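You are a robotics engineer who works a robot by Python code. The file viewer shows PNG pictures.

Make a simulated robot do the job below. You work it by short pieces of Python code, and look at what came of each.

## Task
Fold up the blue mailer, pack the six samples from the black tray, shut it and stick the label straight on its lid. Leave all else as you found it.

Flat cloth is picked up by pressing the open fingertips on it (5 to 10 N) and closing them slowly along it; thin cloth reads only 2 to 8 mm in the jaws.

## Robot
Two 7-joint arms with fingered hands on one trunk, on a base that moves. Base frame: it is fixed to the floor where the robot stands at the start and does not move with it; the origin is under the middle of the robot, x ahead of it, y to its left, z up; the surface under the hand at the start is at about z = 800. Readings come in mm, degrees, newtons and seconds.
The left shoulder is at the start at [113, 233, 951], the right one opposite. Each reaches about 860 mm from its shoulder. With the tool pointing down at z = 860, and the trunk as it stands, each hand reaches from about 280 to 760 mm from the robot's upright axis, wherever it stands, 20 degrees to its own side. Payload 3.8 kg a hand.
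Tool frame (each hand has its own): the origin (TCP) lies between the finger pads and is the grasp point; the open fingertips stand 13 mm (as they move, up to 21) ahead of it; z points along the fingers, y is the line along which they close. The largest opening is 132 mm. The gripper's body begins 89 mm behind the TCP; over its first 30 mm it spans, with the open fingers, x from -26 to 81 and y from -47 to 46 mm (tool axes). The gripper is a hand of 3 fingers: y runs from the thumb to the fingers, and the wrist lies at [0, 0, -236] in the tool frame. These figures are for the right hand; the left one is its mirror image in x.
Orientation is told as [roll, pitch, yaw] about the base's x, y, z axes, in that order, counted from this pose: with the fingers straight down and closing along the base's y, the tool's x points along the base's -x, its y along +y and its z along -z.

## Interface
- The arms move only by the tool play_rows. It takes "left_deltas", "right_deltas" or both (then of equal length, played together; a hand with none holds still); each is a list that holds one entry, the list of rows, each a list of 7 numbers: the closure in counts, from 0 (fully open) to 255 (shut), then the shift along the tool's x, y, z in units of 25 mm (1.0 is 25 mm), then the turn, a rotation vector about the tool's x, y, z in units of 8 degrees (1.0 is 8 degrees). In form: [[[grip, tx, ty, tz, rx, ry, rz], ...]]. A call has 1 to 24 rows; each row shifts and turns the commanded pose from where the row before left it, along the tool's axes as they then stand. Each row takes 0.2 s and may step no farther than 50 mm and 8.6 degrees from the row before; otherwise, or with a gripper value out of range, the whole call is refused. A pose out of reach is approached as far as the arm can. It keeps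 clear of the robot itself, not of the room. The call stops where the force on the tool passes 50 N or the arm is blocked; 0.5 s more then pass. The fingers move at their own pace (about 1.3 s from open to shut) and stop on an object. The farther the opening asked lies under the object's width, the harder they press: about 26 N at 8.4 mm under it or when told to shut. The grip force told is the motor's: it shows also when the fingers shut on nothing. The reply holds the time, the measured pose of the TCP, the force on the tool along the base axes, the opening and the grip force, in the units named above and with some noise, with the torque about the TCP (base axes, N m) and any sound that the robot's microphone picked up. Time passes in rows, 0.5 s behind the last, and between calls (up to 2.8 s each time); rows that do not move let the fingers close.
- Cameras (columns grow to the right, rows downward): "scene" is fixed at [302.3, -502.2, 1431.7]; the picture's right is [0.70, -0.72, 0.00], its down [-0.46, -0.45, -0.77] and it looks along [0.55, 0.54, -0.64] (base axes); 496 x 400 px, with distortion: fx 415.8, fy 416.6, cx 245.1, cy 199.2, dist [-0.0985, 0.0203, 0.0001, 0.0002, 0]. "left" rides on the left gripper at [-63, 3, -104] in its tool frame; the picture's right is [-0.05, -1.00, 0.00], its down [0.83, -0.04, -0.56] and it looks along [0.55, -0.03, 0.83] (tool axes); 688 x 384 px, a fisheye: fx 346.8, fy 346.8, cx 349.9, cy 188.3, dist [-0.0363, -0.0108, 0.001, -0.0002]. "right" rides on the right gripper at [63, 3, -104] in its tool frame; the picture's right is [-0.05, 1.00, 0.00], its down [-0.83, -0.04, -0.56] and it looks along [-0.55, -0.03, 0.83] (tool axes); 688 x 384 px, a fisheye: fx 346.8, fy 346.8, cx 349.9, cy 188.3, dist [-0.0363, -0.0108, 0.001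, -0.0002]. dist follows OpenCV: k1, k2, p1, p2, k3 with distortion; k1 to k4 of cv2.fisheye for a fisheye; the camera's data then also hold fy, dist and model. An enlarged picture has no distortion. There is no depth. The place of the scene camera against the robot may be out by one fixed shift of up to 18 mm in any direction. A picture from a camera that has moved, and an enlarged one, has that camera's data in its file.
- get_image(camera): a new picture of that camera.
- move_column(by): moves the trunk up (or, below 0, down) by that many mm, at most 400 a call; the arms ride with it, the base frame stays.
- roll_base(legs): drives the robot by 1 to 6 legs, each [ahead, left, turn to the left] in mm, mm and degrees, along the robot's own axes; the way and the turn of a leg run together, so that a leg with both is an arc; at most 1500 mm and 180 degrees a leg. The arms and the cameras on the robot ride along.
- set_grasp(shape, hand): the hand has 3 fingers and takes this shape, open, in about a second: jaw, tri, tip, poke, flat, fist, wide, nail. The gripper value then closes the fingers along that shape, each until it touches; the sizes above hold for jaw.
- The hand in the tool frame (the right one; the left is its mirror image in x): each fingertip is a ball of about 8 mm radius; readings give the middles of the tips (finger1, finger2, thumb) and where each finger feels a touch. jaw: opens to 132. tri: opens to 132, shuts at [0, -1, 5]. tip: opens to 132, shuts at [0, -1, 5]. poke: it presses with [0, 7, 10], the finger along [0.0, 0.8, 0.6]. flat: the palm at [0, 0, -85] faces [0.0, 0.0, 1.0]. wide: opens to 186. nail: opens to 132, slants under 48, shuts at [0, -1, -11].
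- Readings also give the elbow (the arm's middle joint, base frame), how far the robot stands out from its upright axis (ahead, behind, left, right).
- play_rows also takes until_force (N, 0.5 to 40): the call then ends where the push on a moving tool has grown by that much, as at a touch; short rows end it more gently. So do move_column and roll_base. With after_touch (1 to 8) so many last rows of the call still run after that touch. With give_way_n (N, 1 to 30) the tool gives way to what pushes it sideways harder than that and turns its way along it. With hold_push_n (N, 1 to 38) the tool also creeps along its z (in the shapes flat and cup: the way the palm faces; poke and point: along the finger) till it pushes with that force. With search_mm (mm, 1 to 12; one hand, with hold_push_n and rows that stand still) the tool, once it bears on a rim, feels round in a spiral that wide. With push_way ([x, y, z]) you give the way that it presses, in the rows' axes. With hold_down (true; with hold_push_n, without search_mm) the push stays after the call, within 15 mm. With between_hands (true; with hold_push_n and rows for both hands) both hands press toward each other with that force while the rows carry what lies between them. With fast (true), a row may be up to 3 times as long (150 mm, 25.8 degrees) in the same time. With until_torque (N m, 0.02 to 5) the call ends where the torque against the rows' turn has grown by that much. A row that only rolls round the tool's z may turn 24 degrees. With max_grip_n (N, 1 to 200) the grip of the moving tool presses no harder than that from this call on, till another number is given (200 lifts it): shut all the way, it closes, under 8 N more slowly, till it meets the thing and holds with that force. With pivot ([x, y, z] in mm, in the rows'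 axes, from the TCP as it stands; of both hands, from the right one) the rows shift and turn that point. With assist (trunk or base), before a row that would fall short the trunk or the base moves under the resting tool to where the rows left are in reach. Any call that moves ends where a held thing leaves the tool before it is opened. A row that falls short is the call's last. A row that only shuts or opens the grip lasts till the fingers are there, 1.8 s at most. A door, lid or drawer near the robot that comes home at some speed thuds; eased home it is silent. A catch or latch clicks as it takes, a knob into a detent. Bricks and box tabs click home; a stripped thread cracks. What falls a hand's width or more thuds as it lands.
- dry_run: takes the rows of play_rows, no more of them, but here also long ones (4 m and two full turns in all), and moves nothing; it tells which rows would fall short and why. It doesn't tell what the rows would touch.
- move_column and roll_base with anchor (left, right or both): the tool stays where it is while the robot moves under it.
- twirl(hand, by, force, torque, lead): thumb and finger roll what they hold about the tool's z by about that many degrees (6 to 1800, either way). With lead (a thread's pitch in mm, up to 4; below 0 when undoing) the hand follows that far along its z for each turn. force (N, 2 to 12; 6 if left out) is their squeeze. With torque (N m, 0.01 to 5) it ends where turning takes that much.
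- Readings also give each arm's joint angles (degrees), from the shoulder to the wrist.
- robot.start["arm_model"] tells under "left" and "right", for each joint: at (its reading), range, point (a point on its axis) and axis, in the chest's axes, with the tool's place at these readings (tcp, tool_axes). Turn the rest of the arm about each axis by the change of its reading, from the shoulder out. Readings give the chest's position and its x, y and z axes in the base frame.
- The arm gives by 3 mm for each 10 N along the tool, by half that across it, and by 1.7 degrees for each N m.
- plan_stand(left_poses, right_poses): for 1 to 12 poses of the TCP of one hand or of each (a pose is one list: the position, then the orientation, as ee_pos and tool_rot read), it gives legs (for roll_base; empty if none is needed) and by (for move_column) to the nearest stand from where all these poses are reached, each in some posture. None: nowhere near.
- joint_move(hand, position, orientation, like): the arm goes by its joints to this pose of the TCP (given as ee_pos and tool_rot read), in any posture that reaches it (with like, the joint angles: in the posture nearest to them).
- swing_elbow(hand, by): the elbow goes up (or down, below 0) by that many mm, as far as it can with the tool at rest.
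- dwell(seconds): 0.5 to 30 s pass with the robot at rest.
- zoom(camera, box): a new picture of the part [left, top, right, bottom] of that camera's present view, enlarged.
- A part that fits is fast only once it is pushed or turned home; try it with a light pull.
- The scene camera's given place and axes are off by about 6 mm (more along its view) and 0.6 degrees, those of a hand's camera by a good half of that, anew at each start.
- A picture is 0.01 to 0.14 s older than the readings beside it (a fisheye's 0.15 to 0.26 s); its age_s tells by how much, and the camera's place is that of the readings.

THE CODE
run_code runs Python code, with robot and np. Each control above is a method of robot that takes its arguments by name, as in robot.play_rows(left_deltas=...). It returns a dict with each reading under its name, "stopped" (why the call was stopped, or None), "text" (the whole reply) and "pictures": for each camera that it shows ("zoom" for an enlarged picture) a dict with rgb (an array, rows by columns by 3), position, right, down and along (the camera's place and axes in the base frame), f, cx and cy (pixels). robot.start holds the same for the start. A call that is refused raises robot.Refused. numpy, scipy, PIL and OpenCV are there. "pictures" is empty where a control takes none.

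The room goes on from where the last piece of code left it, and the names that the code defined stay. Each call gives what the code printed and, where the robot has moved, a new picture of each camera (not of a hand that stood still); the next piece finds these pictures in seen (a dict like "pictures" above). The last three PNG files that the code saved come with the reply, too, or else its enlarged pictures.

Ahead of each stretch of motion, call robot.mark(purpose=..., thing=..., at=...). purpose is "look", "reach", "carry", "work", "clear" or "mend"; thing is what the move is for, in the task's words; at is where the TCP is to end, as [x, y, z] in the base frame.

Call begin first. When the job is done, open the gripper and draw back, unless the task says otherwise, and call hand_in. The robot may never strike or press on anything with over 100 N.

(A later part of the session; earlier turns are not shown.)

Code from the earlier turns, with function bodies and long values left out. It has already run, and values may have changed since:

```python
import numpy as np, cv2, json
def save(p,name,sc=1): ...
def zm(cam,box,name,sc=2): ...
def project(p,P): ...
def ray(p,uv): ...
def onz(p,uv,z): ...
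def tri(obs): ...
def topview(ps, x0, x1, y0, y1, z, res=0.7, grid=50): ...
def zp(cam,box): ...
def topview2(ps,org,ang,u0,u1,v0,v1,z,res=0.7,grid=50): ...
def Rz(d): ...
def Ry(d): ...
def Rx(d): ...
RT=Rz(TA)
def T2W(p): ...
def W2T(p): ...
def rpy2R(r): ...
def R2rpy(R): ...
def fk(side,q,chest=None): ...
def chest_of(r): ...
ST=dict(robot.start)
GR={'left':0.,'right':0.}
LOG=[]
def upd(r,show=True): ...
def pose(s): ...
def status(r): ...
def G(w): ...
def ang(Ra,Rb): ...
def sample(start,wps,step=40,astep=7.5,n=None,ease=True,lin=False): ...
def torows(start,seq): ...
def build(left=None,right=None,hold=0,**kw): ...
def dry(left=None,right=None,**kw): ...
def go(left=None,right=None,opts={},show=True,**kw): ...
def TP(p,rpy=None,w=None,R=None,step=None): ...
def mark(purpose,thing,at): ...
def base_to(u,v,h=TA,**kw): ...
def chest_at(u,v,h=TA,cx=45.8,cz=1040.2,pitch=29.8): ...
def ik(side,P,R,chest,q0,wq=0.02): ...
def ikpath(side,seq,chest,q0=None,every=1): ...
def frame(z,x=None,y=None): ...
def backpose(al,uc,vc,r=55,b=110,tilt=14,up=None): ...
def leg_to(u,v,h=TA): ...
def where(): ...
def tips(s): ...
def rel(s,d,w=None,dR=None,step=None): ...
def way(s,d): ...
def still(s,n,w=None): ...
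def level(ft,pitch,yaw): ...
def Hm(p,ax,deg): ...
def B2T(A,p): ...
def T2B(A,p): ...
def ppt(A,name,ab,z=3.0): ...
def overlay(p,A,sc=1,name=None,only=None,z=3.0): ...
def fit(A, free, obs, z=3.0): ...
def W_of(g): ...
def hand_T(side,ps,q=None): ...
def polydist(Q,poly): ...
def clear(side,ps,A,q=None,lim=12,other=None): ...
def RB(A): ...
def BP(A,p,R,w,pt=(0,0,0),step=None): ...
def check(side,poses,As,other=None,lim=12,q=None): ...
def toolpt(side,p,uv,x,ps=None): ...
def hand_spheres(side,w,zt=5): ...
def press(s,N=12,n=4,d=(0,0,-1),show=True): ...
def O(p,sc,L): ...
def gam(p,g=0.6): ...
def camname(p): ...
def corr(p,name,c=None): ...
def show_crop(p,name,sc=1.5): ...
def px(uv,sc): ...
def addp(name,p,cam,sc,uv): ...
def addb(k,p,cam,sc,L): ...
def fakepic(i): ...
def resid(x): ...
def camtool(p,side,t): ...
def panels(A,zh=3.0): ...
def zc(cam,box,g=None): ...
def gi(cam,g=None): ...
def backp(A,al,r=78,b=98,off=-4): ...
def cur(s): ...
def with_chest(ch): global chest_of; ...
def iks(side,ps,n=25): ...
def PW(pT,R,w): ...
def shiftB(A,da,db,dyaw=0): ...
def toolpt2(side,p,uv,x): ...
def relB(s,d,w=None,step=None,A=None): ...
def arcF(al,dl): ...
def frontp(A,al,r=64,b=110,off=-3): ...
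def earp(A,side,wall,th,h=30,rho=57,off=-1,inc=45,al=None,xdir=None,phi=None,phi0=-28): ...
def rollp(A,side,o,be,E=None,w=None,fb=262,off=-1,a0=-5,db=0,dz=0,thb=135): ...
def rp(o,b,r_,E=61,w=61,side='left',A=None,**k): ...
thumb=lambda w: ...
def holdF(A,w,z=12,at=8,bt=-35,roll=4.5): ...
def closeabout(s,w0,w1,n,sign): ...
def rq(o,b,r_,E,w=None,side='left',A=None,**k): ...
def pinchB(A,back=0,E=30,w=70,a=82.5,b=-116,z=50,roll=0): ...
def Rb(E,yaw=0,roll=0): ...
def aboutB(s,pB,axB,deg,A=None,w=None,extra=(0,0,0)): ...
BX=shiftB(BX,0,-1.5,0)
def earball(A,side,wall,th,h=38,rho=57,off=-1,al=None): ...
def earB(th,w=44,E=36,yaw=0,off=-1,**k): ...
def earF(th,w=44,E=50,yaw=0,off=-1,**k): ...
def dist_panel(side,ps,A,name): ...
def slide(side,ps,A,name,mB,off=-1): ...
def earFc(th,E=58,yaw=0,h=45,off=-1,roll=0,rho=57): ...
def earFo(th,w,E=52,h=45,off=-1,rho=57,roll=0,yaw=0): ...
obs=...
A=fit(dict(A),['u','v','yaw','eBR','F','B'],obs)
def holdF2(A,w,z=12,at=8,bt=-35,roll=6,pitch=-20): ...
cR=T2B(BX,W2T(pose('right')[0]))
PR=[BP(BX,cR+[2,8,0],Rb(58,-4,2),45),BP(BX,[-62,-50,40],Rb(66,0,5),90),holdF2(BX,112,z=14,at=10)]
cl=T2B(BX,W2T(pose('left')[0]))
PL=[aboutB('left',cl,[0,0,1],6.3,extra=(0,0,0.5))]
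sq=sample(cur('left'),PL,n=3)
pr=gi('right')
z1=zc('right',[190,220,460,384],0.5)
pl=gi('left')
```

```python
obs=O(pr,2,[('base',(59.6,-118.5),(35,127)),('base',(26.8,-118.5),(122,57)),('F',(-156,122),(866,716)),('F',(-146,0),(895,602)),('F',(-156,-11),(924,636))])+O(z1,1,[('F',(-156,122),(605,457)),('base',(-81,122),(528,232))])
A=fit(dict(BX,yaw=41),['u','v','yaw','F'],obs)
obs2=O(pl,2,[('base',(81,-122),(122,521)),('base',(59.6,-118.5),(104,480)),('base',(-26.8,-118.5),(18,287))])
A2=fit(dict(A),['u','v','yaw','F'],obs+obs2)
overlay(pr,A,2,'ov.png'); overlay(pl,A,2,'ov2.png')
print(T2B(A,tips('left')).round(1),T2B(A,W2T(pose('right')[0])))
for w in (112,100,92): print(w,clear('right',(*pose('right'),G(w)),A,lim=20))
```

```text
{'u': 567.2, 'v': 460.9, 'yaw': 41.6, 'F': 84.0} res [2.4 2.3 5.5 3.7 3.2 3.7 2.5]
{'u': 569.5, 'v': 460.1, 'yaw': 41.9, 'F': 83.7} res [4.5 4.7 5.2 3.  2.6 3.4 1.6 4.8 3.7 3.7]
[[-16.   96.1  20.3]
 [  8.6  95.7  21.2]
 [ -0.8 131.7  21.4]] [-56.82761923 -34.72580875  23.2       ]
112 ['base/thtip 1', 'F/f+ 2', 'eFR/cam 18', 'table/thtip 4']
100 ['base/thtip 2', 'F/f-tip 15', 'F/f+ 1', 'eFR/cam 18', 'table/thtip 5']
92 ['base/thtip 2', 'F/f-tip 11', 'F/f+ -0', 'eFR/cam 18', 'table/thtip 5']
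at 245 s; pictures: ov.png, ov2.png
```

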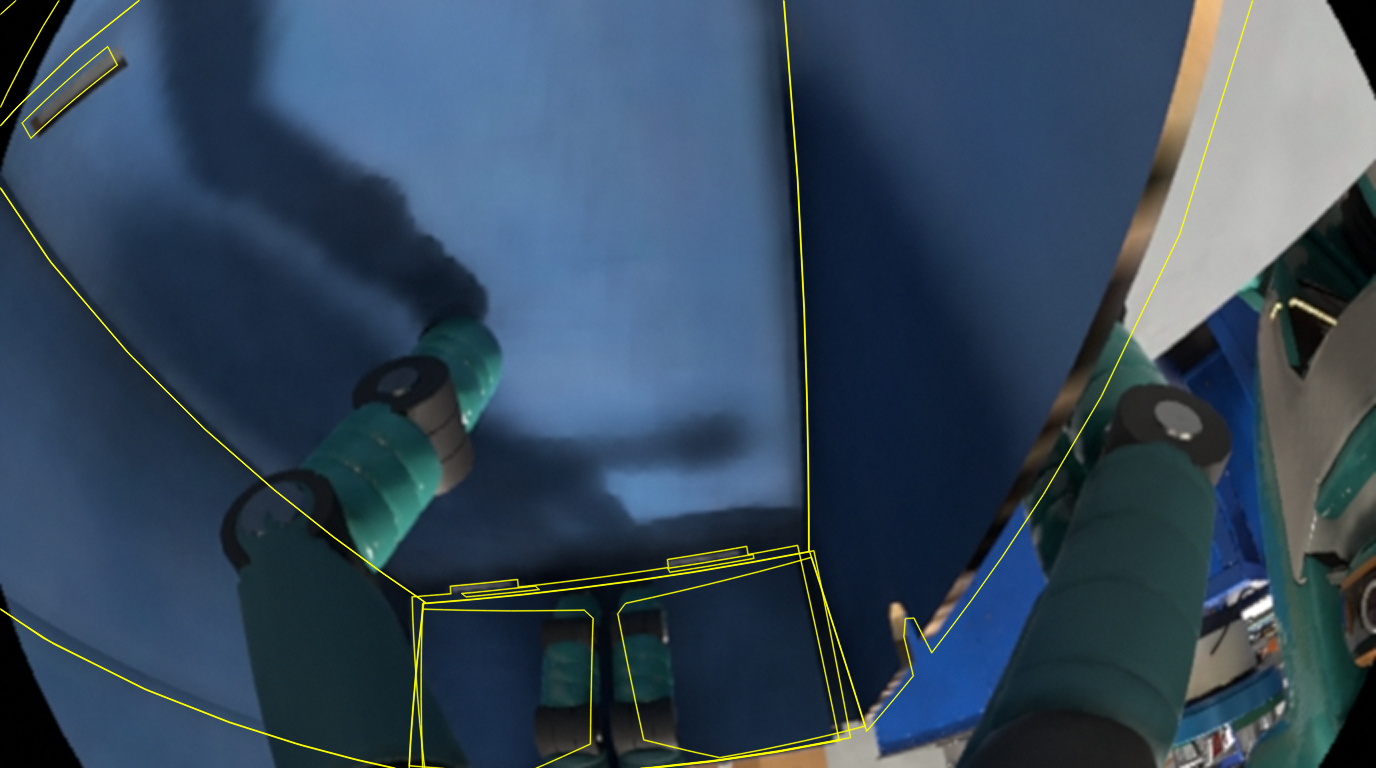

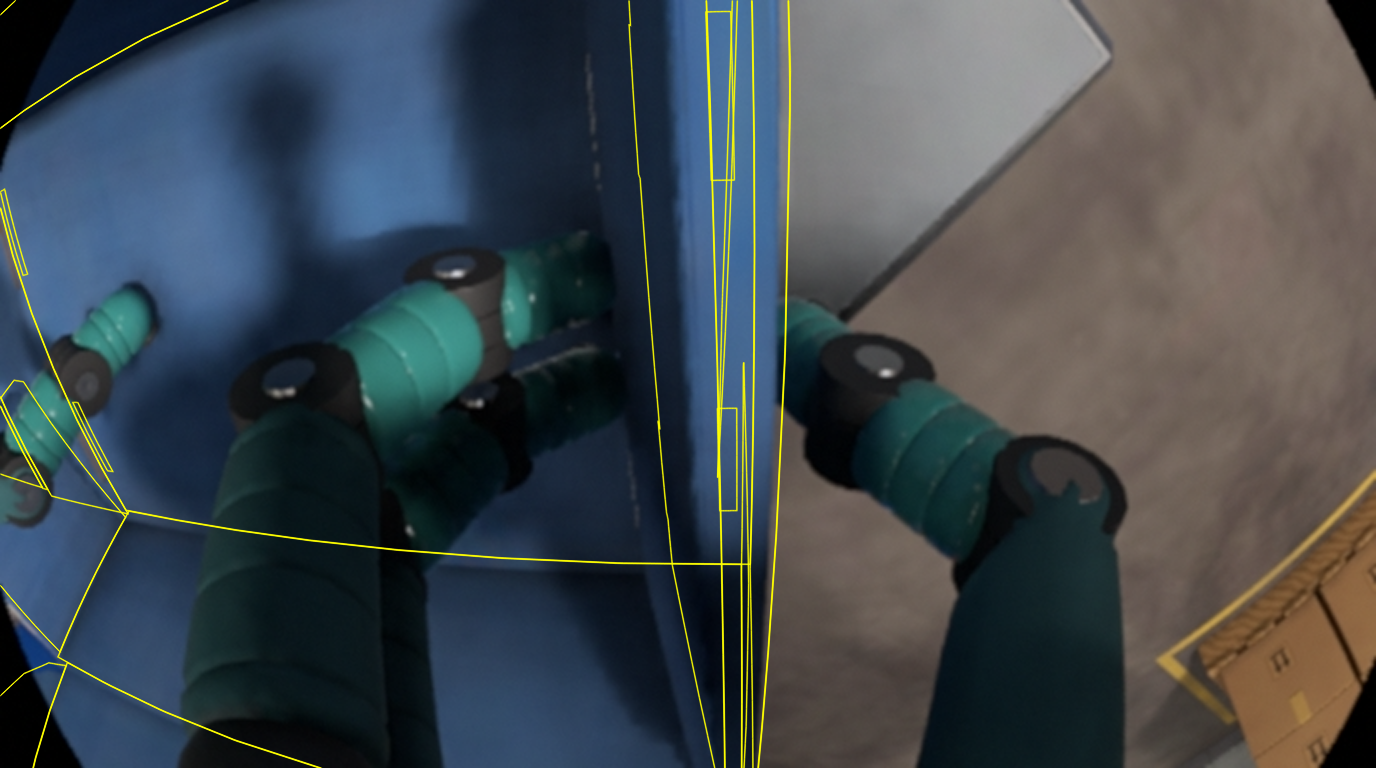

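```python
BX.update(u=568.3,v=460.5,yaw=41.7,F=83)
mark('work','blue mailer: front wall upright',pose('right')[0])
rows=[[G(112),0,0,0,0,0,0]]*4
r=upd(robot.play_rows(right_deltas=[rows],hold_push_n=14,push_way=way('right',(0,0,-1)),hold_down=True),False)
print(T2B(BX,tips('right')).round(1),ST['right_gripper_width'],ST['right_contact_force'])
rows=closeabout('right',112,86,5,-1)+[[G(86),0,0,0,0,0,0]]
r=upd(robot.play_rows(right_deltas=[rows],hold_push_n=14,push_way=way('right',(0,0,-1)),hold_down=True))
print(T2B(BX,tips('left')).round(1),T2B(BX,tips('right')).round(1))
z1=zc('right',[190,220,460,384],0.5); save(z1,'z1.png')
```

```text
[[-123.   -38.6   17.8]
 [-120.   -15.7   24.7]
 [   6.   -37.8   13.3]] 113.2 [-1.0, -1.0, 11.1]
t 247.7 stopped: None
  > left_touch: [[-12.1, 12.0, 5.9], -, [0.9, -11.3, 4.4]]
  > right_touch: [[12.5, 41.9, -59.2], [-13.0, 35.3, 4.2], [5.3, -43.2, 13.9]]
  > right joints allow a turn about the tool's z of: [290.0, -50.0]
  L T [487.9 543.3 827.9] rpyT [   1.9    0.3 -143.3] F_T [0.3 2.5 2.9] w 22.3 gf 6.0 q [102, 58, -59, 110, 89, -96, -9]
  R T [557.6 404.  821.3] rpyT [  5.4 -20.1 125.3] F_T [-3.5 -4.6 12.7] w 66.2 gf 2.4 q [99, 54, -57, 103, 97, -84, -117]
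[[-18.7  98.1  23.6]
 [  5.7  96.6  23.2]
 [ -3.4 133.   22.9]] [[-91.9 -41.3  15.9]
 [-87.4 -19.2  23.9]
 [ -7.6 -36.8  14.2]]
at 248 s; pictures: scene, right, z1.png
```

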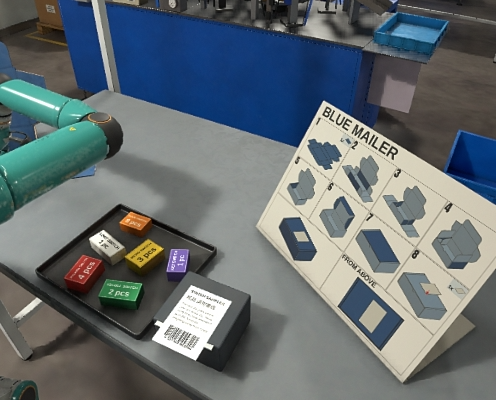

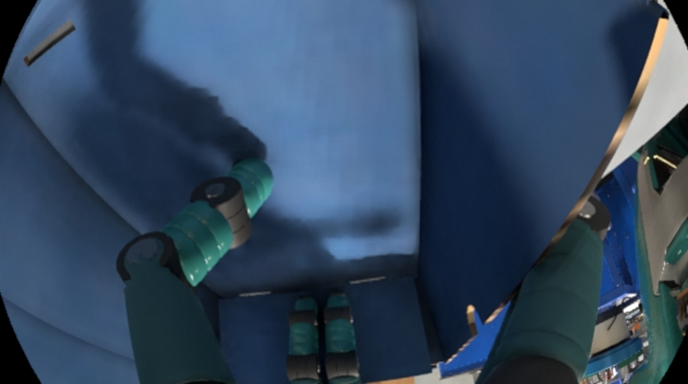

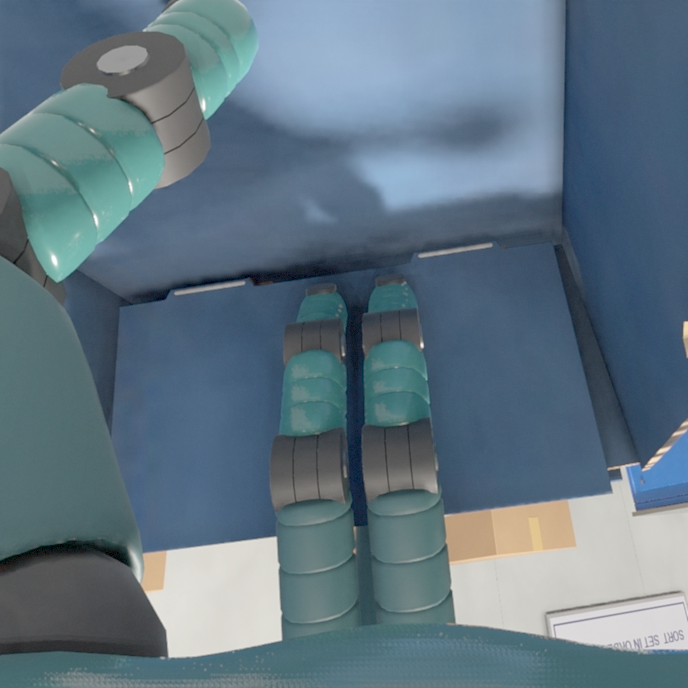

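```python
mark('mend','blue mailer: free the jammed front ear',pose('left')[0])
d=np.array(way('left',RB(BX)@np.array([0,-1.,0])))
rows=[[G(32),0,0,0,0,0,0]]+[[G(44)]+(d*3.0/25).tolist()+[0,0,0]]*3+[[G(44),0,0,0,0,0,0]]*2
r=upd(robot.play_rows(left_deltas=[rows],max_grip_n=200)); GR['left']=G(44)
print(T2B(BX,tips('left')).round(1),T2B(BX,tips('right')).round(1))
z1=zc('right',[190,220,460,384],0.5); save(z1,'z1.png')
```

```text
t 250.7 stopped: None
  > left_mean force: [0.7, -0.54, 0.58]
  > left_touch: [[-12.1, 24.1, 8.2], -, -]
  > right_mean force: [-1.98, -1.38, 13.34]
  > right_touch: [[13.6, 38.9, -60.7], -, [4.8, -42.4, 13.2]]
  > left joints allow a turn about the tool's z of: [160.0, -180.0]
  L T [493.7 536.6 826.3] rpyT [ 2.000e+00  1.000e-01 -1.435e+02] F_T [ 1.3 -0.9  0.2] w 43.7 gf 0.2 q [102, 57, -59, 109, 88, -96, -8]
  R T [558.3 405.4 821.3] rpyT [  5.1 -20.  125.2] F_T [-3.  -1.9 13.5] w 65.5 gf 0.7 q [99, 54, -57, 103, 97, -84, -117]
[[-19.9  77.8  21.4]
 [  3.8  75.1  21.7]
 [ -2.1 137.   20.7]] [[-88.9 -41.1  15.1]
 [-86.7 -17.7  23.4]
 [ -6.7 -37.3  14.6]]
at 251 s; pictures: scene, left, z1.png
```

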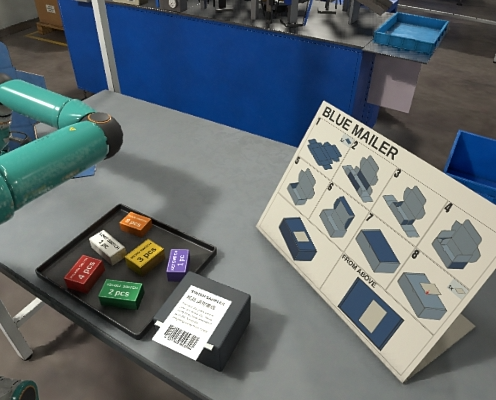

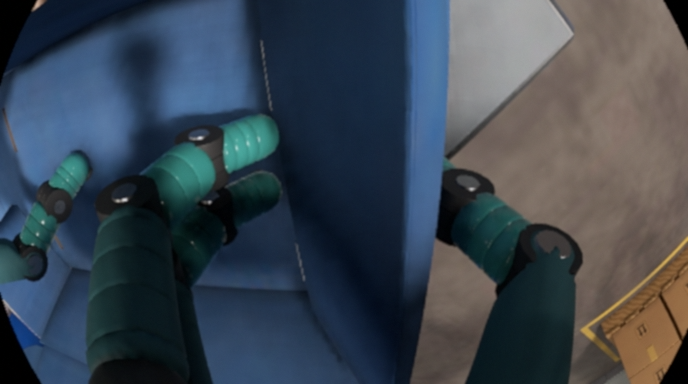

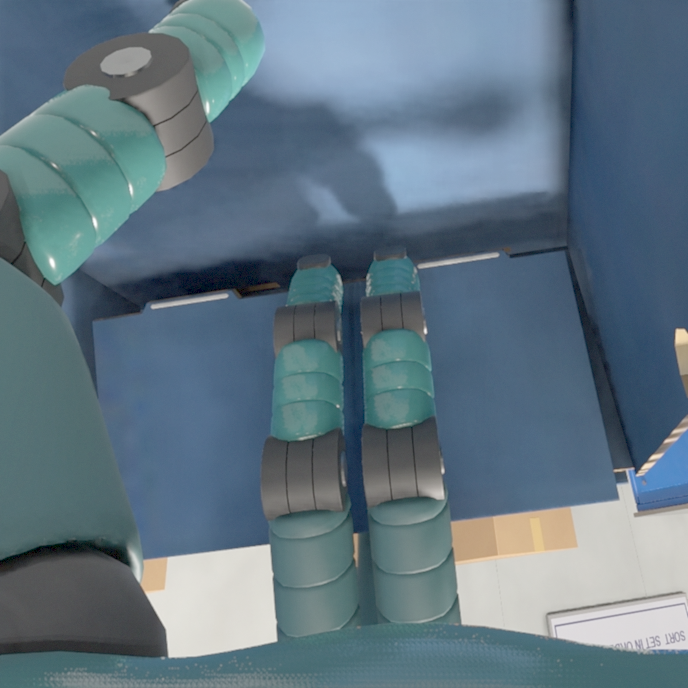

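```python
mark('work','blue mailer: front wall upright',pose('right')[0])
da=np.array(way('right',RB(BX)@np.array([1.,0,0])))
rows=[[GR['right']]+(da*1.6/25).tolist()+[0,0,0]]*2
r=upd(robot.play_rows(right_deltas=[rows],hold_push_n=14,push_way=way('right',(0,0,-1)),hold_down=True),False)
mark('work','blue mailer: left inner wall',pose('left')[0])
d=np.array(way('left',RB(BX)@np.array([0,1.,0])))
rows=[[G(34),0,0,0,0,0,-2.5/8],[G(24),0,0,0,0,0,-2.5/8]]+[[G(max(0,16-4*i))]+(d*1.5/25).tolist()+[0,0,0] for i in range(5)]
r=upd(robot.play_rows(left_deltas=[rows])); GR['left']=255
print(T2B(BX,tips('left')).round(1),T2B(BX,tips('right')).round(1))
z1=zc('right',[190,220,460,384],0.5); save(z1,'z1.png')
```

```text
t 253.1 stopped: stopped in row 7 (right hand): the held thing left the tool; the commanded pose is now the measured one
  > left_touch: [[-12.2, 4.9, 2.8], [11.4, 5.0, 2.9], [0.1, -5.1, 2.7]]
  > right_touch: [-, -, [5.3, -53.6, 12.4]]
  > left joints allow a turn about the tool's z of: [160.0, -170.0]
  > stopped in row 7 (right hand): the held thing left the tool; the commanded pose is now the measured one
  L T [490.2 541.5 824.2] rpyT [   1.8    0.2 -137.9] F_T [0.5 2.6 0. ] w 14.7 gf 25.7 q [102, 58, -59, 109, 88, -96, -3]
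  R T [560.  405.9 821.4] rpyT [  4.8 -19.9 125.3] F_T [-5.1 -4.4 15.6] w 83.4 gf 0.0 q [99, 53, -57, 103, 97, -84, -117]
[[-16.7 102.5  20.1]
 [  7.7 102.4  20.7]
 [ -4.5 123.6  22.6]] [[-93.  -40.7  15.7]
 [-92.2 -18.2  23.5]
 [  6.1 -38.   14. ]]
at 253 s; pictures: scene, right, left, z1.png
```

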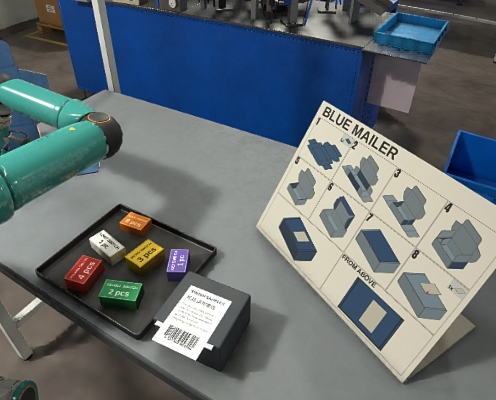

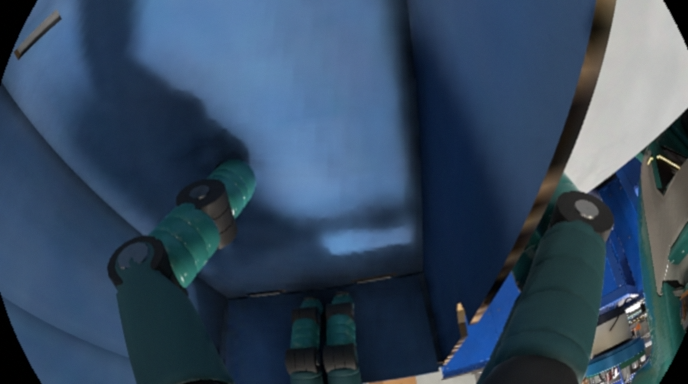

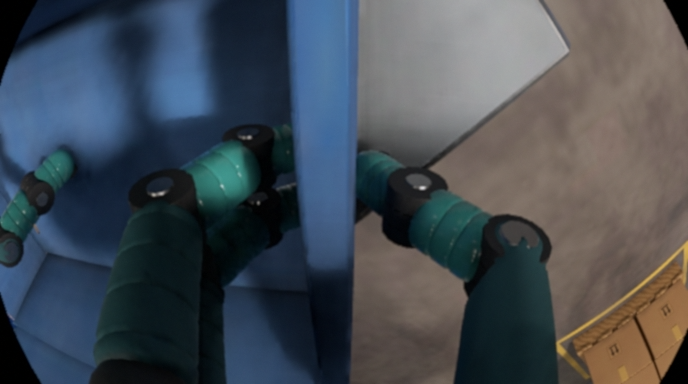

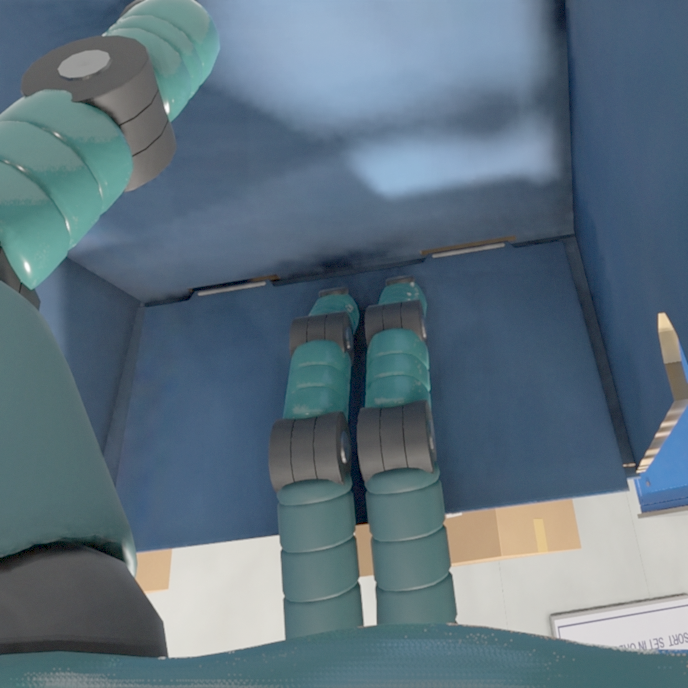

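```python
z1=zc('right',[345,255,435,305],0.45); save(z1,'z1.png')
z2=zc('right',[215,270,305,320],0.45); save(z2,'z2.png')
z3=zc('right',[400,330,470,384],0.5); save(z3,'z3.png')
print([l for l in LOG[-1]['text'].split('\n') if 'sound' in l or 'click' in l or l.startswith('left')])
```

```text
['left_ee_pos: [350.2, 641.0, 824.2]', 'left_tool_rot: [1.8, 0.2, -124.4]', 'left_contact_force: [-0.1, 2.7, 0.0]', 'left_torque: [-0.01, -0.06, 0.04]', 'left_gripper_width: 14.7', 'left_finger_force: 25.7', 'left_shape: jaw', 'left_fingertips: [[-12.3, 9.8, 3.7], [12.1, 10.1, 3.2], [0.0, -11.1, 0.6]]', 'left_touch: [[-12.2, 4.9, 2.8], [11.4, 5.0, 2.9], [0.1, -5.1, 2.7]]', 'left_joint angles: [101.7, 57.6, -58.9, 109.4, 88.2, -96.5, -3.3]', 'left_elbow: [79.2, 773.7, 1014.2]', "left joints allow a turn about the tool's z of: [160.0, -170.0]"]
at 253 s; pictures: z1.png, z2.png, z3.png
```

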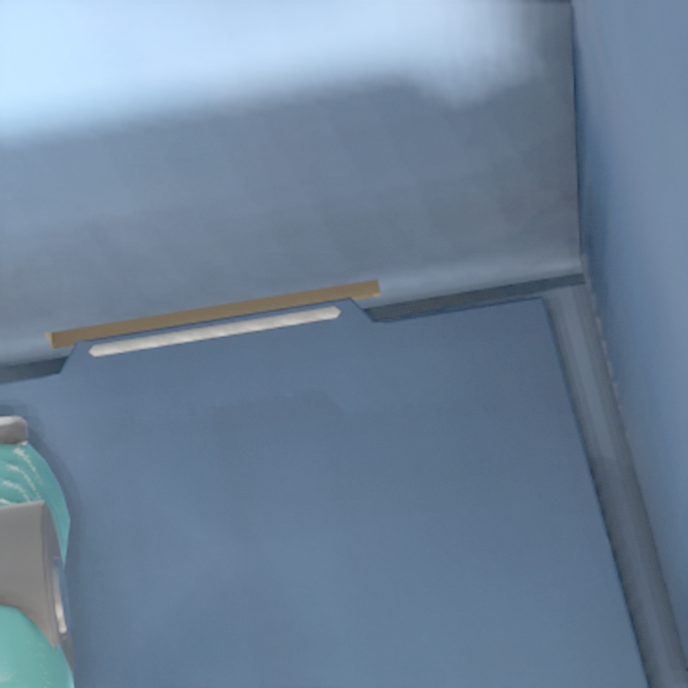

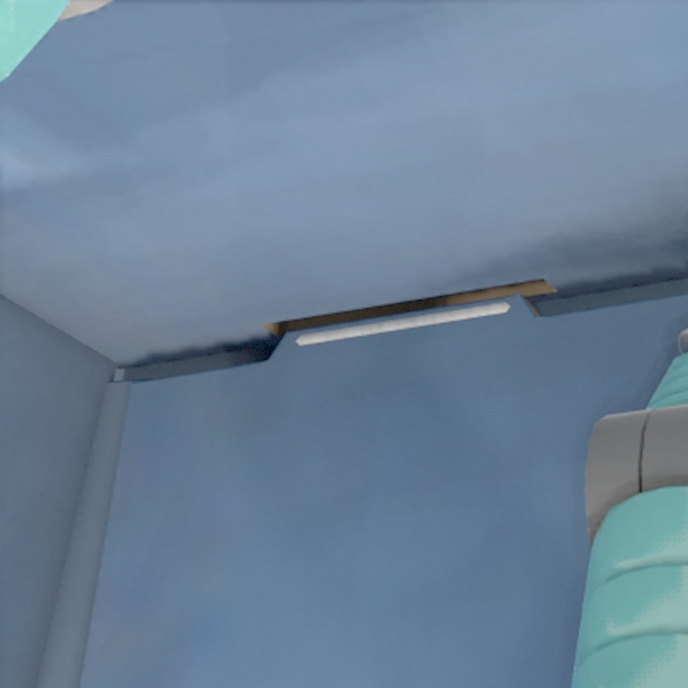

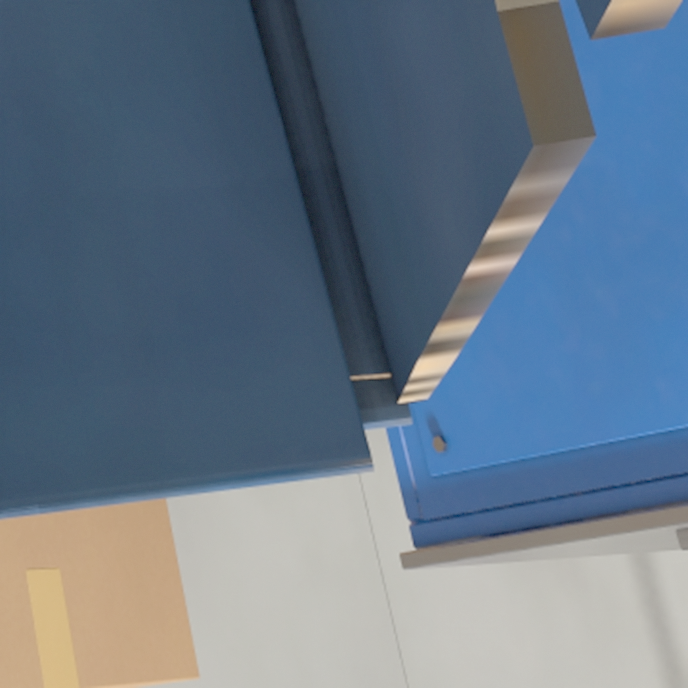

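```python
pr=gi('right'); pl=gi('left')
obs=O(z1,1,[('base',(-59.6,118.5),(379,288)),('base',(-26.8,118.5),(50,340))])+O(z2,1,[('base',(26.8,118.5),(549,286)),('base',(59.6,118.5),(268,329))])+O(pr,1,[('base',(59.6,-118.5),(17,52)),('base',(26.8,-118.5),(59,16))])+O(pl,1,[('base',(81,-122),(45,252))])
A=fit(dict(BX,yaw=47),['u','v','yaw'],obs)
BX.update(u=A['u'],v=A['v'],yaw=A['yaw'],F=87,B=84.5,iL=180,eFL=90,eBL=90,oL=90)
print(T2B(BX,tips('left')).round(1),T2B(BX,tips('right')).round(1)); print((RB(BX).T@RT.T@pose('left')[1]).round(3))
cl=T2B(BX,W2T(pose('left')[0]+pose('left')[1]@np.array([0,0,3.])))
print(cl)
for phi,dz in((15,3),(30,6),(34,6),(38,6)):
    ps=aboutB('left',cl,[0,1,0],-phi,extra=(0,0,dz)); ps=(ps[0],ps[1],G(8))
    print(phi,end=' '); check('left',[ps],BX,lim=16,other=hand_T('right',(*pose('right'),G(84))))
r=dry(left=[aboutB('left',cl,[0,1,0],-35,extra=(0,0,6))])
```

```text
{'u': 577.6, 'v': 459.0, 'yaw': 44.0} res [0.  0.6 0.9 0.3 1.9 1.7 7.8]
[[-18.2 110.6  20.1]
 [  6.2 109.5  20.7]
 [ -5.2 131.2  22.6]] [[-100.2  -29.4   15.7]
 [ -98.5   -7.    23.5]
 [  -1.1  -30.7   14. ]]
[[ 0.999 -0.033  0.002]
 [-0.033 -0.999 -0.032]
 [ 0.003  0.031 -1.   ]]
[ -5.55528436 120.01654355  20.50149859]
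15 0 [ -6. 120.  26.]  [102, 58, -61, 121, 74, -97, 7] ['base/f-tip 8', 'eFL/thtip -2', 'eFL/th 4', 'eBL/thtip 3', 'eBL/f+ 11', 'oL/thtip -5', 'oL/th 1', 'iL/f-tip -2', 'iL/f- 3', 'table/f-tip 11']
30 0 [ -7. 120.  29.]  [102, 56, -65, 131, 58, -103, 15] ['base/f-tip 8', 'F/f- 15', 'eFL/thtip -2', 'eFL/th 4', 'eBL/thtip 3', 'eBL/f+ 14', 'oL/thtip -5', 'oL/th 1', 'sL/palm 13', 'iL/f-tip -2', 'iL/f- 3', 'table/f-tip 11']
34 0 [ -7. 120.  29.]  [102, 55, -67, 133, 53, -105, 17] ['base/f-tip 8', 'F/f- 10', 'eFL/thtip -2', 'eFL/th 4', 'eBL/thtip 3', 'eBL/f+ 15', 'oL/thtip -5', 'oL/th 1', 'sL/palm 8', 'iL/f-tip -2', 'iL/f- 3', 'table/f-tip 11']
38 0 [ -7. 120.  29.]  [102, 54, -69, 135, 48, -107, 19] ['base/f-tip 7', 'F/f- 4', 'eFL/thtip -2', 'eFL/th 4', 'eBL/thtip 3', 'eBL/f+ 16', 'oL/thtip -5', 'oL/th 1', 'sL/palm 4', 'iL/f-tip -2', 'iL/f- 3', 'table/f-tip 10']
dry 6 rows: every row is in reach
left fingertips at the last pose, as now bent (base frame): [[353.0, 627.0, 820.0], [364.0, 643.0, 833.0], [340.0, 646.0, 828.0]]
at 253 s; pictures: scene
```

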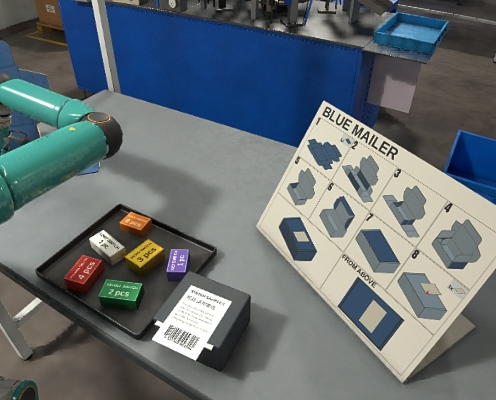

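```python
mark('work','blue mailer: press the left wall top down',pose('left')[0])
P1=[aboutB('left',cl,[0,1,0],-p,extra=(0,0,1.5*p/26)) for p in (13,26)]
P2=[aboutB('left',cl,[0,1,0],-p,extra=(0,0,z)) for p,z in ((30,1.5),(34,1.),(38,0),(42,-1.5),(45,-3))]
go(left=P1,astep=6,opts=dict(max_grip_n=12))
print(T2B(BX,tips('left')).round(1))
go(left=P2,astep=1.5,ease=False,opts=dict(until_force=18))
print(T2B(BX,tips('left')).round(1),T2B(BX,tips('right')).round(1), ST['left_torque'])
z1=zc('right',[190,220,460,384],0.5); save(z1,'z1.png')
```

```text
t 254.8 stopped: None
  > left_touch: [[-11.8, 4.6, 3.6], [11.4, 3.8, 2.7], [0.3, -5.1, 2.4]]
  > right_touch: [-, -, [5.0, -60.2, 13.4]]
  > left joints allow a turn about the tool's z of: [190.0, -160.0]
  L T [489.1 539.7 825.6] rpyT [   1.    26.  -137.9] F_T [-0.3  2.3  1.4] w 11.4 gf 11.9 q [103, 57, -65, 129, 62, -100, 14]
  R T [561.7 407.4 821. ] rpyT [  4.6 -20.1 125.6] F_T [-3.7 -2.5 13.7] w 86.3 gf 0.0 q [99, 53, -57, 103, 97, -84, -117]
[[-17.6 109.1  16.2]
 [  4.9 109.   26.3]
 [ -5.4 131.7  22.2]]
t 257.8 stopped: None
  > left_touch: [[-18.7, 31.3, -86.9], [10.8, 5.1, 3.8], [0.0, -3.5, 2.6]]
  > right_touch: [-, -, [5.3, -58.8, 13.8]]
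  > left joints allow a turn about the tool's z of: [250.0, -150.0]
  L T [489.5 542.4 823.8] rpyT [   1.1   42.7 -137.3] F_T [ 0.2  3.8 14.2] w 11.2 gf 12.1 q [108, 54, -80, 137, 44, -105, 27]
  R T [561.6 407.8 821.4] rpyT [  4.3 -20.2 125.6] F_T [-0.6  0.4 14.1] w 85.3 gf 0.1 q [99, 53, -57, 103, 97, -83, -117]
[[-12.4 110.5  12. ]
 [  5.4 109.5  28.8]
 [ -3.1 131.   21.9]] [[-97.7 -29.3  15.2]
 [-96.1  -6.8  23.2]
 [  5.8 -30.4  12.4]] [-1.65, 0.58, 0.22]
at 258 s; pictures: scene, left, z1.png
```

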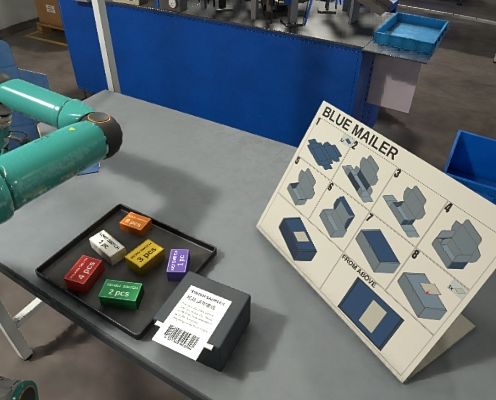

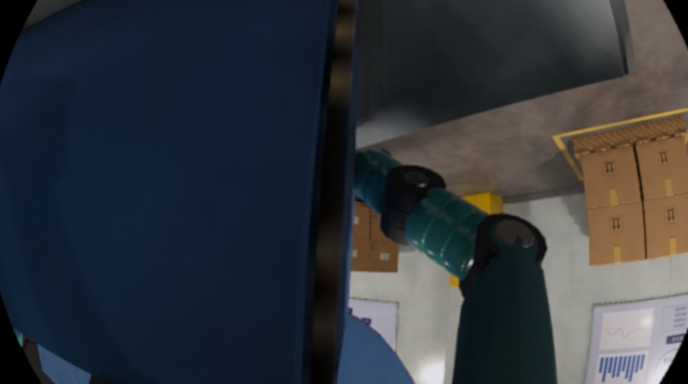

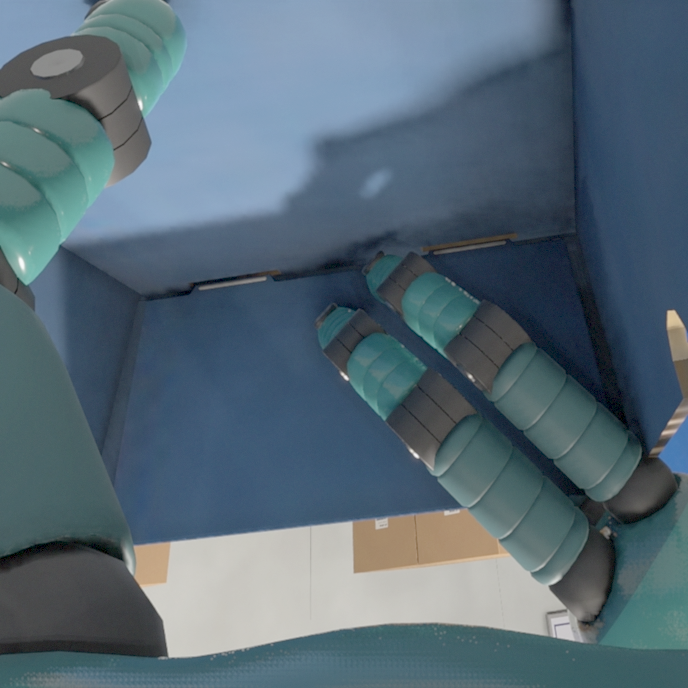

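```python
PL=[aboutB('left',T2B(BX,W2T(pose('left')[0]+pose('left')[1]@np.array([0,0,3.]))),[0,1,0],12,extra=(0,0,1))]
def ridge(z,a=27,b=119,E=76,yaw=0): return BP(BX,[a,b,z],Rb(E,yaw),0,pt=(0,-8,3))
PR=[BP(BX,[-50,-22,72],Rb(71,-8,4),86),BP(BX,[-22,5,122],Rb(73,-5),45),BP(BX,[22,85,125],Rb(75),0),ridge(101)]
ql=ik('left',PL[0][0],PL[0][1],chest_of(ST),ST['left_joint angles'])[0]
oth=hand_T('left',(PL[0][0],PL[0][1],G(8)),ql)
check('right',sample(cur('right'),PR,step=35)+[ridge(88)],BX,lim=16,other=oth)
r=dry(right=PR+[ridge(85)])
print(B2T(BX,np.array([27,119,0.])))
```

```text
0 [-48. -25.  33.]  [100, 54, -56, 103, 97, -84, -116] ['base/thtip 14', 'F/f-tip 1', 'F/f- -3']
1 [-50. -23.  64.]  [103, 54, -55, 103, 100, -87, -114] ['F/f-tip 2', 'F/f+ 4']
2 [-45. -16.  94.]  [107, 53, -55, 102, 101, -90, -113] ['F/f+tip 1']
3 [-27.  -0. 120.]  [112, 49, -55, 97, 101, -92, -115] []
4 [-10.  20. 123.]  [115, 44, -56, 91, 99, -93, -117] []
5 [  8.  49. 124.]  [117, 38, -58, 84, 98, -93, -119] ['HAND f-tip/f+ 23']
6 [ 21.  79. 125.]  [120, 32, -59, 77, 97, -93, -122] []
7 [ 22. 105. 115.]  [121, 28, -61, 74, 96, -93, -121] ['HAND f+/palm 23']
8 [ 19. 118. 104.]  [120, 26, -62, 74, 95, -92, -120] ['oL/thtip 14', 'sL/thtip 12', 'iL/f+tip 12', 'HAND f+/palm 13']
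9 [ 19. 118.  91.]  [119, 26, -62, 75, 94, -91, -120] ['eBL/thtip 6', 'oL/thtip 2', 'sL/thtip -1', 'sL/th 16', 'iL/thtip 0', 'HAND f+/palm 6']
dry 8 rows: every row is in reach
right fingertips at the last pose, as now bent (base frame): [[348.0, 614.0, 876.0], [328.0, 625.0, 882.0], [394.0, 707.0, 876.0]]
[514.35782852 563.35721224 800.7       ]
at 258 s; pictures: scene
```

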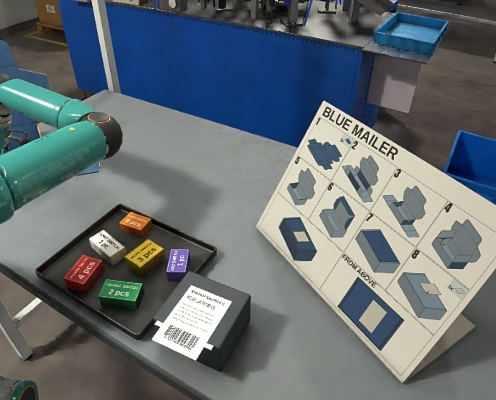

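```python
PL=[aboutB('left',T2B(BX,W2T(pose('left')[0]+pose('left')[1]@np.array([0,0,3.]))),[0,1,0],9,extra=(0,0,0.5))]
def ridge(z,a=30,b=119,E=77,yaw=0): return BP(BX,[a,b,z],Rb(E,yaw,2),0,pt=(0,-3,3))
PR=[BP(BX,[-53,-22,72],Rb(71,-8,4),90),BP(BX,[-24,5,126],Rb(73,-5),40),BP(BX,[26,80,126],Rb(75),0),ridge(103)]
mark('reach','blue mailer: top of the left wall',PR[-1][0])
go(left=PL,right=PR,step=26,hold=1)
print(T2B(BX,tips('left')).round(1),T2B(BX,tips('right')).round(1))
pr=gi('right'); overlay(pr,BX,2,'ov.png')
```

```text
t 260.8 stopped: None
  > left_touch: [[-12.4, 6.1, 6.4], [11.2, 5.2, 4.1], [-0.3, -4.0, 2.1]]
  > left joints allow a turn about the tool's z of: [230.0, -160.0]
  > right joints allow a turn about the tool's z of: [300.0, -40.0]
  L T [489.6 541.5 823.4] rpyT [   0.3   36.2 -138.4] F_T [0.9 1.5 4.7] w 10.2 gf 12.3 q [108, 56, -76, 134, 52, -101, 22]
  R T [517.6 562.9 900.4] rpyT [  4.  -13.3 133.2] F_T [-0.5 -0.2  0.4] w 0.0 gf 26.0 q [121, 23, -62, 66, 97, -94, -124]
[[-14.1 108.6  11.1]
 [  5.3 108.6  26.9]
 [ -4.  130.6  21.1]] [[ 25.9 105.7  94. ]
 [ 26.1 128.1  99.1]
 [ 32.8 116.5  96.5]]
at 261 s; pictures: scene, right, left, ov.png
```

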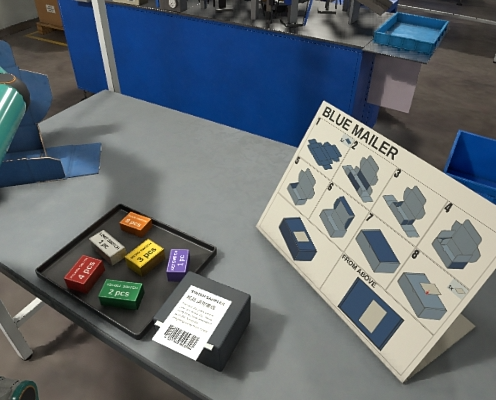

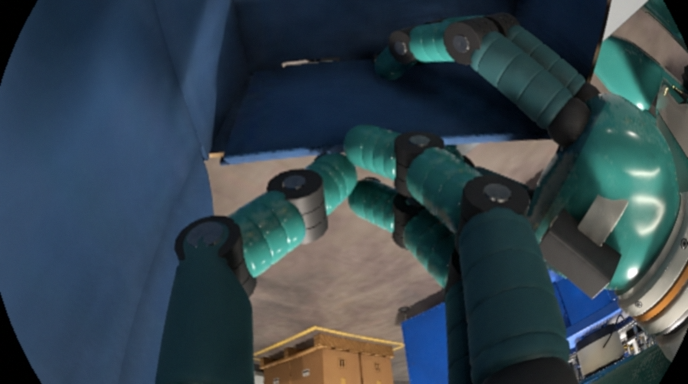

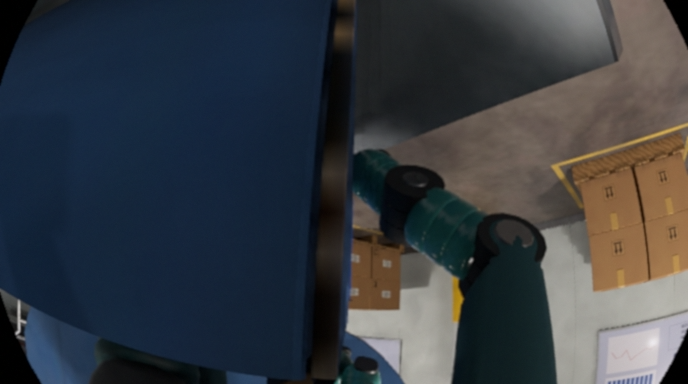

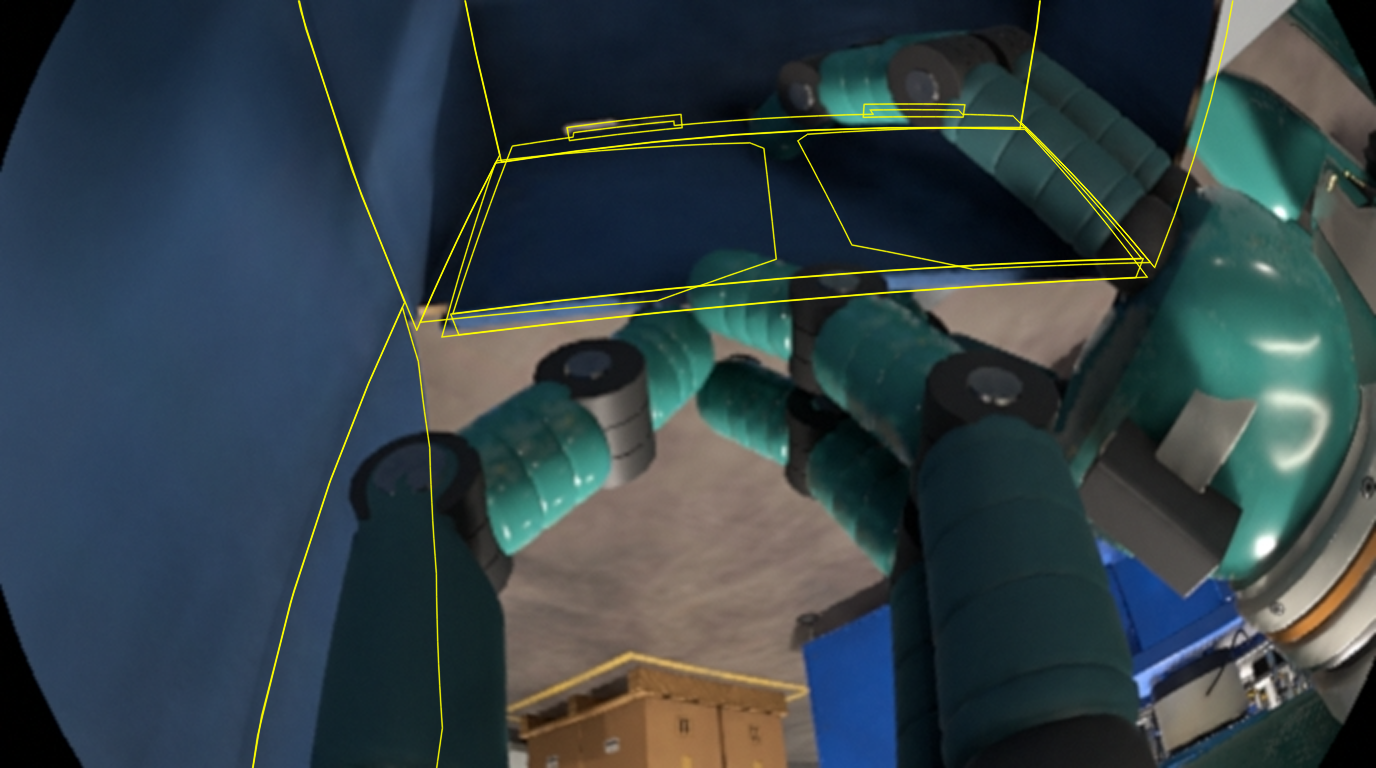

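```python
mark('work','blue mailer: press the left wall top down',pose('right')[0]-np.array([0,0,9]))
d=np.array(way('right',RB(BX)@np.array([0,1.,0])))
rows=[[255]+(d*1.0/25).tolist()+[0,0,0]]*2+[[255,0,0,0,0,0,0]]*8
r=upd(robot.play_rows(right_deltas=[rows],hold_push_n=25,push_way=way('right',(0,0,-1)),hold_down=True))
print(T2B(BX,tips('left')).round(1),T2B(BX,tips('right')).round(1))
z1=zc('right',[240,30,380,110],0.4); save(z1,'z1.png')
z2=zc('right',[190,110,330,200],0.5); save(z2,'z2.png')
```

```text
t 263.0 stopped: None
  > left_mean force: [0.35, 1.0, 3.44]
  > left_touch: [[-13.8, 7.6, 8.6], [11.5, 4.9, 5.3], [0.2, -3.8, 3.4]]
  > right_mean force: [4.32, 3.57, 21.3]
  > right_touch: [-, -, [1.4, 1.0, 4.9]]
  > right joints allow a turn about the tool's z of: [300.0, -40.0]
  L T [489.3 541.2 823.2] rpyT [   0.4   36.2 -138.3] F_T [1.4 0.5 3.7] w 8.8 gf 11.9 q [108, 56, -76, 134, 52, -101, 22]
  R T [518.8 565.5 889.2] rpyT [  3.4 -13.3 133.1] F_T [ 5.3  2.8 24. ] w 0.0 gf 25.8 q [120, 23, -62, 66, 96, -93, -124]
[[-14.  109.8  11.3]
 [  5.9 108.7  25.5]
 [ -4.  130.9  19.6]] [[ 31.9 106.1  83.3]
 [ 32.1 130.1  88.7]
 [ 30.7 117.3  90.2]]
at 263 s; pictures: scene, right, z1.png, z2.png
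```

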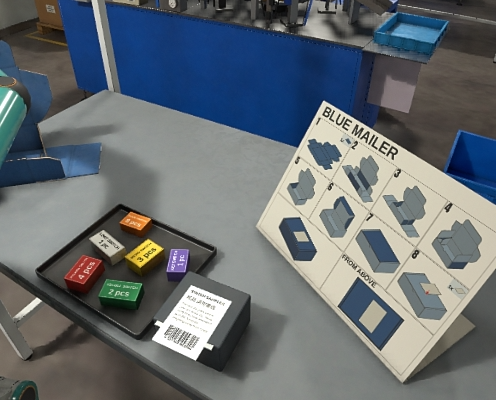

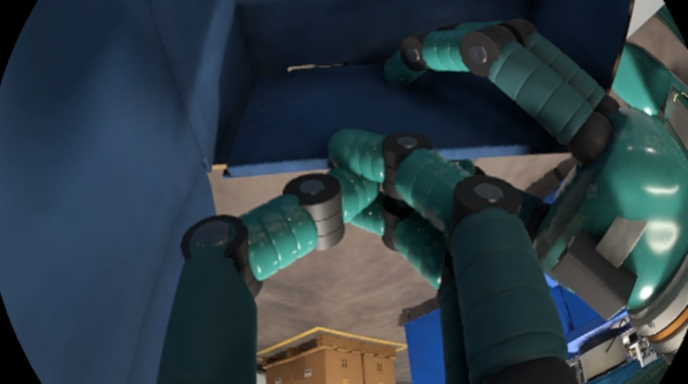

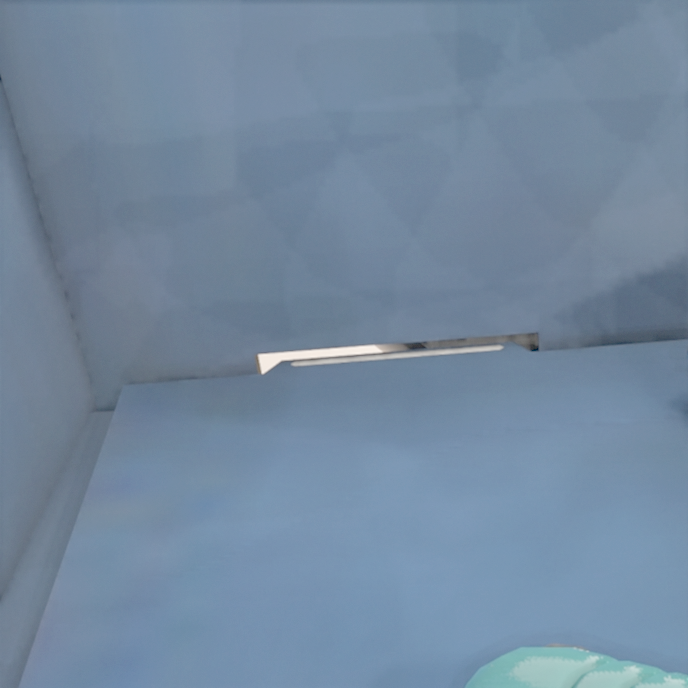

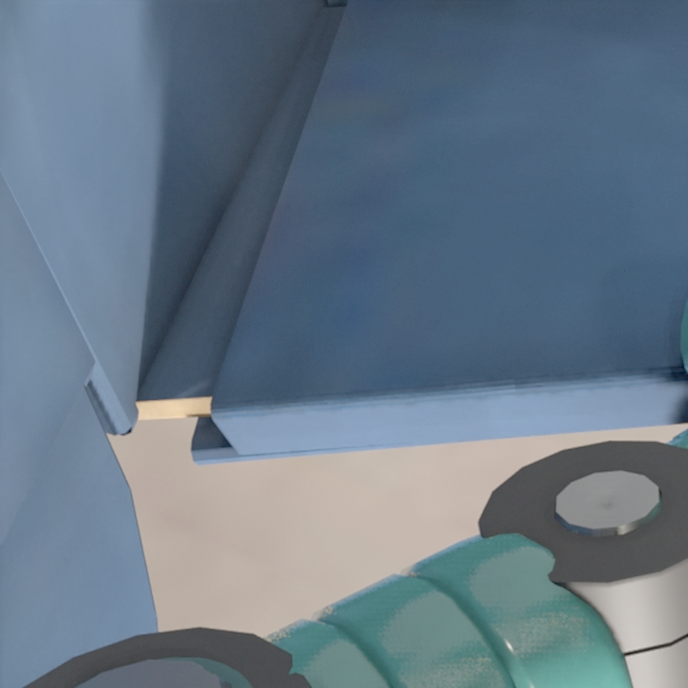

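```python
rows=[[255,0,0,0,0,0,0]]*6
r=upd(robot.play_rows(right_deltas=[rows],hold_push_n=35,push_way=way('right',(0,0,-1)),hold_down=True))
print(T2B(BX,tips('left')).round(1),T2B(BX,tips('right')).round(1))
z1=zc('right',[275,45,355,95],0.4); save(z1,'z1.png')
z2=zc('right',[190,110,330,200],0.5); save(z2,'z2.png')
```

```text
t 264.7 stopped: None
  > left_mean force: [0.64, 1.72, 2.87]
  > left_touch: [[-13.8, 7.9, 8.9], [11.9, 4.9, 5.0], [0.3, -4.4, 3.0]]
  > right_mean force: [7.04, 5.68, 32.3]
  > right_touch: [-, -, [2.9, 2.1, 5.1]]
  > right joints allow a turn about the tool's z of: [300.0, -40.0]
  > heard: click, click
  L T [489.2 541.1 823.1] rpyT [   0.3   36.  -138.4] F_T [0.9 1.2 2.9] w 8.8 gf 11.8 q [108, 56, -76, 134, 52, -101, 22]
  R T [519.1 567.2 887.7] rpyT [  3.  -13.5 133.2] F_T [ 8.8  5.  34.8] w 0.0 gf 26.2 q [120, 23, -62, 66, 95, -93, -124]
[[-14.1 109.7  11.2]
 [  5.8 108.6  25.4]
 [ -4.1 130.9  19.5]] [[ 33.4 107.   81.8]
 [ 33.5 131.   87.2]
 [ 30.9 118.   88.9]]
at 265 s; pictures: scene, z1.png, z2.png
```

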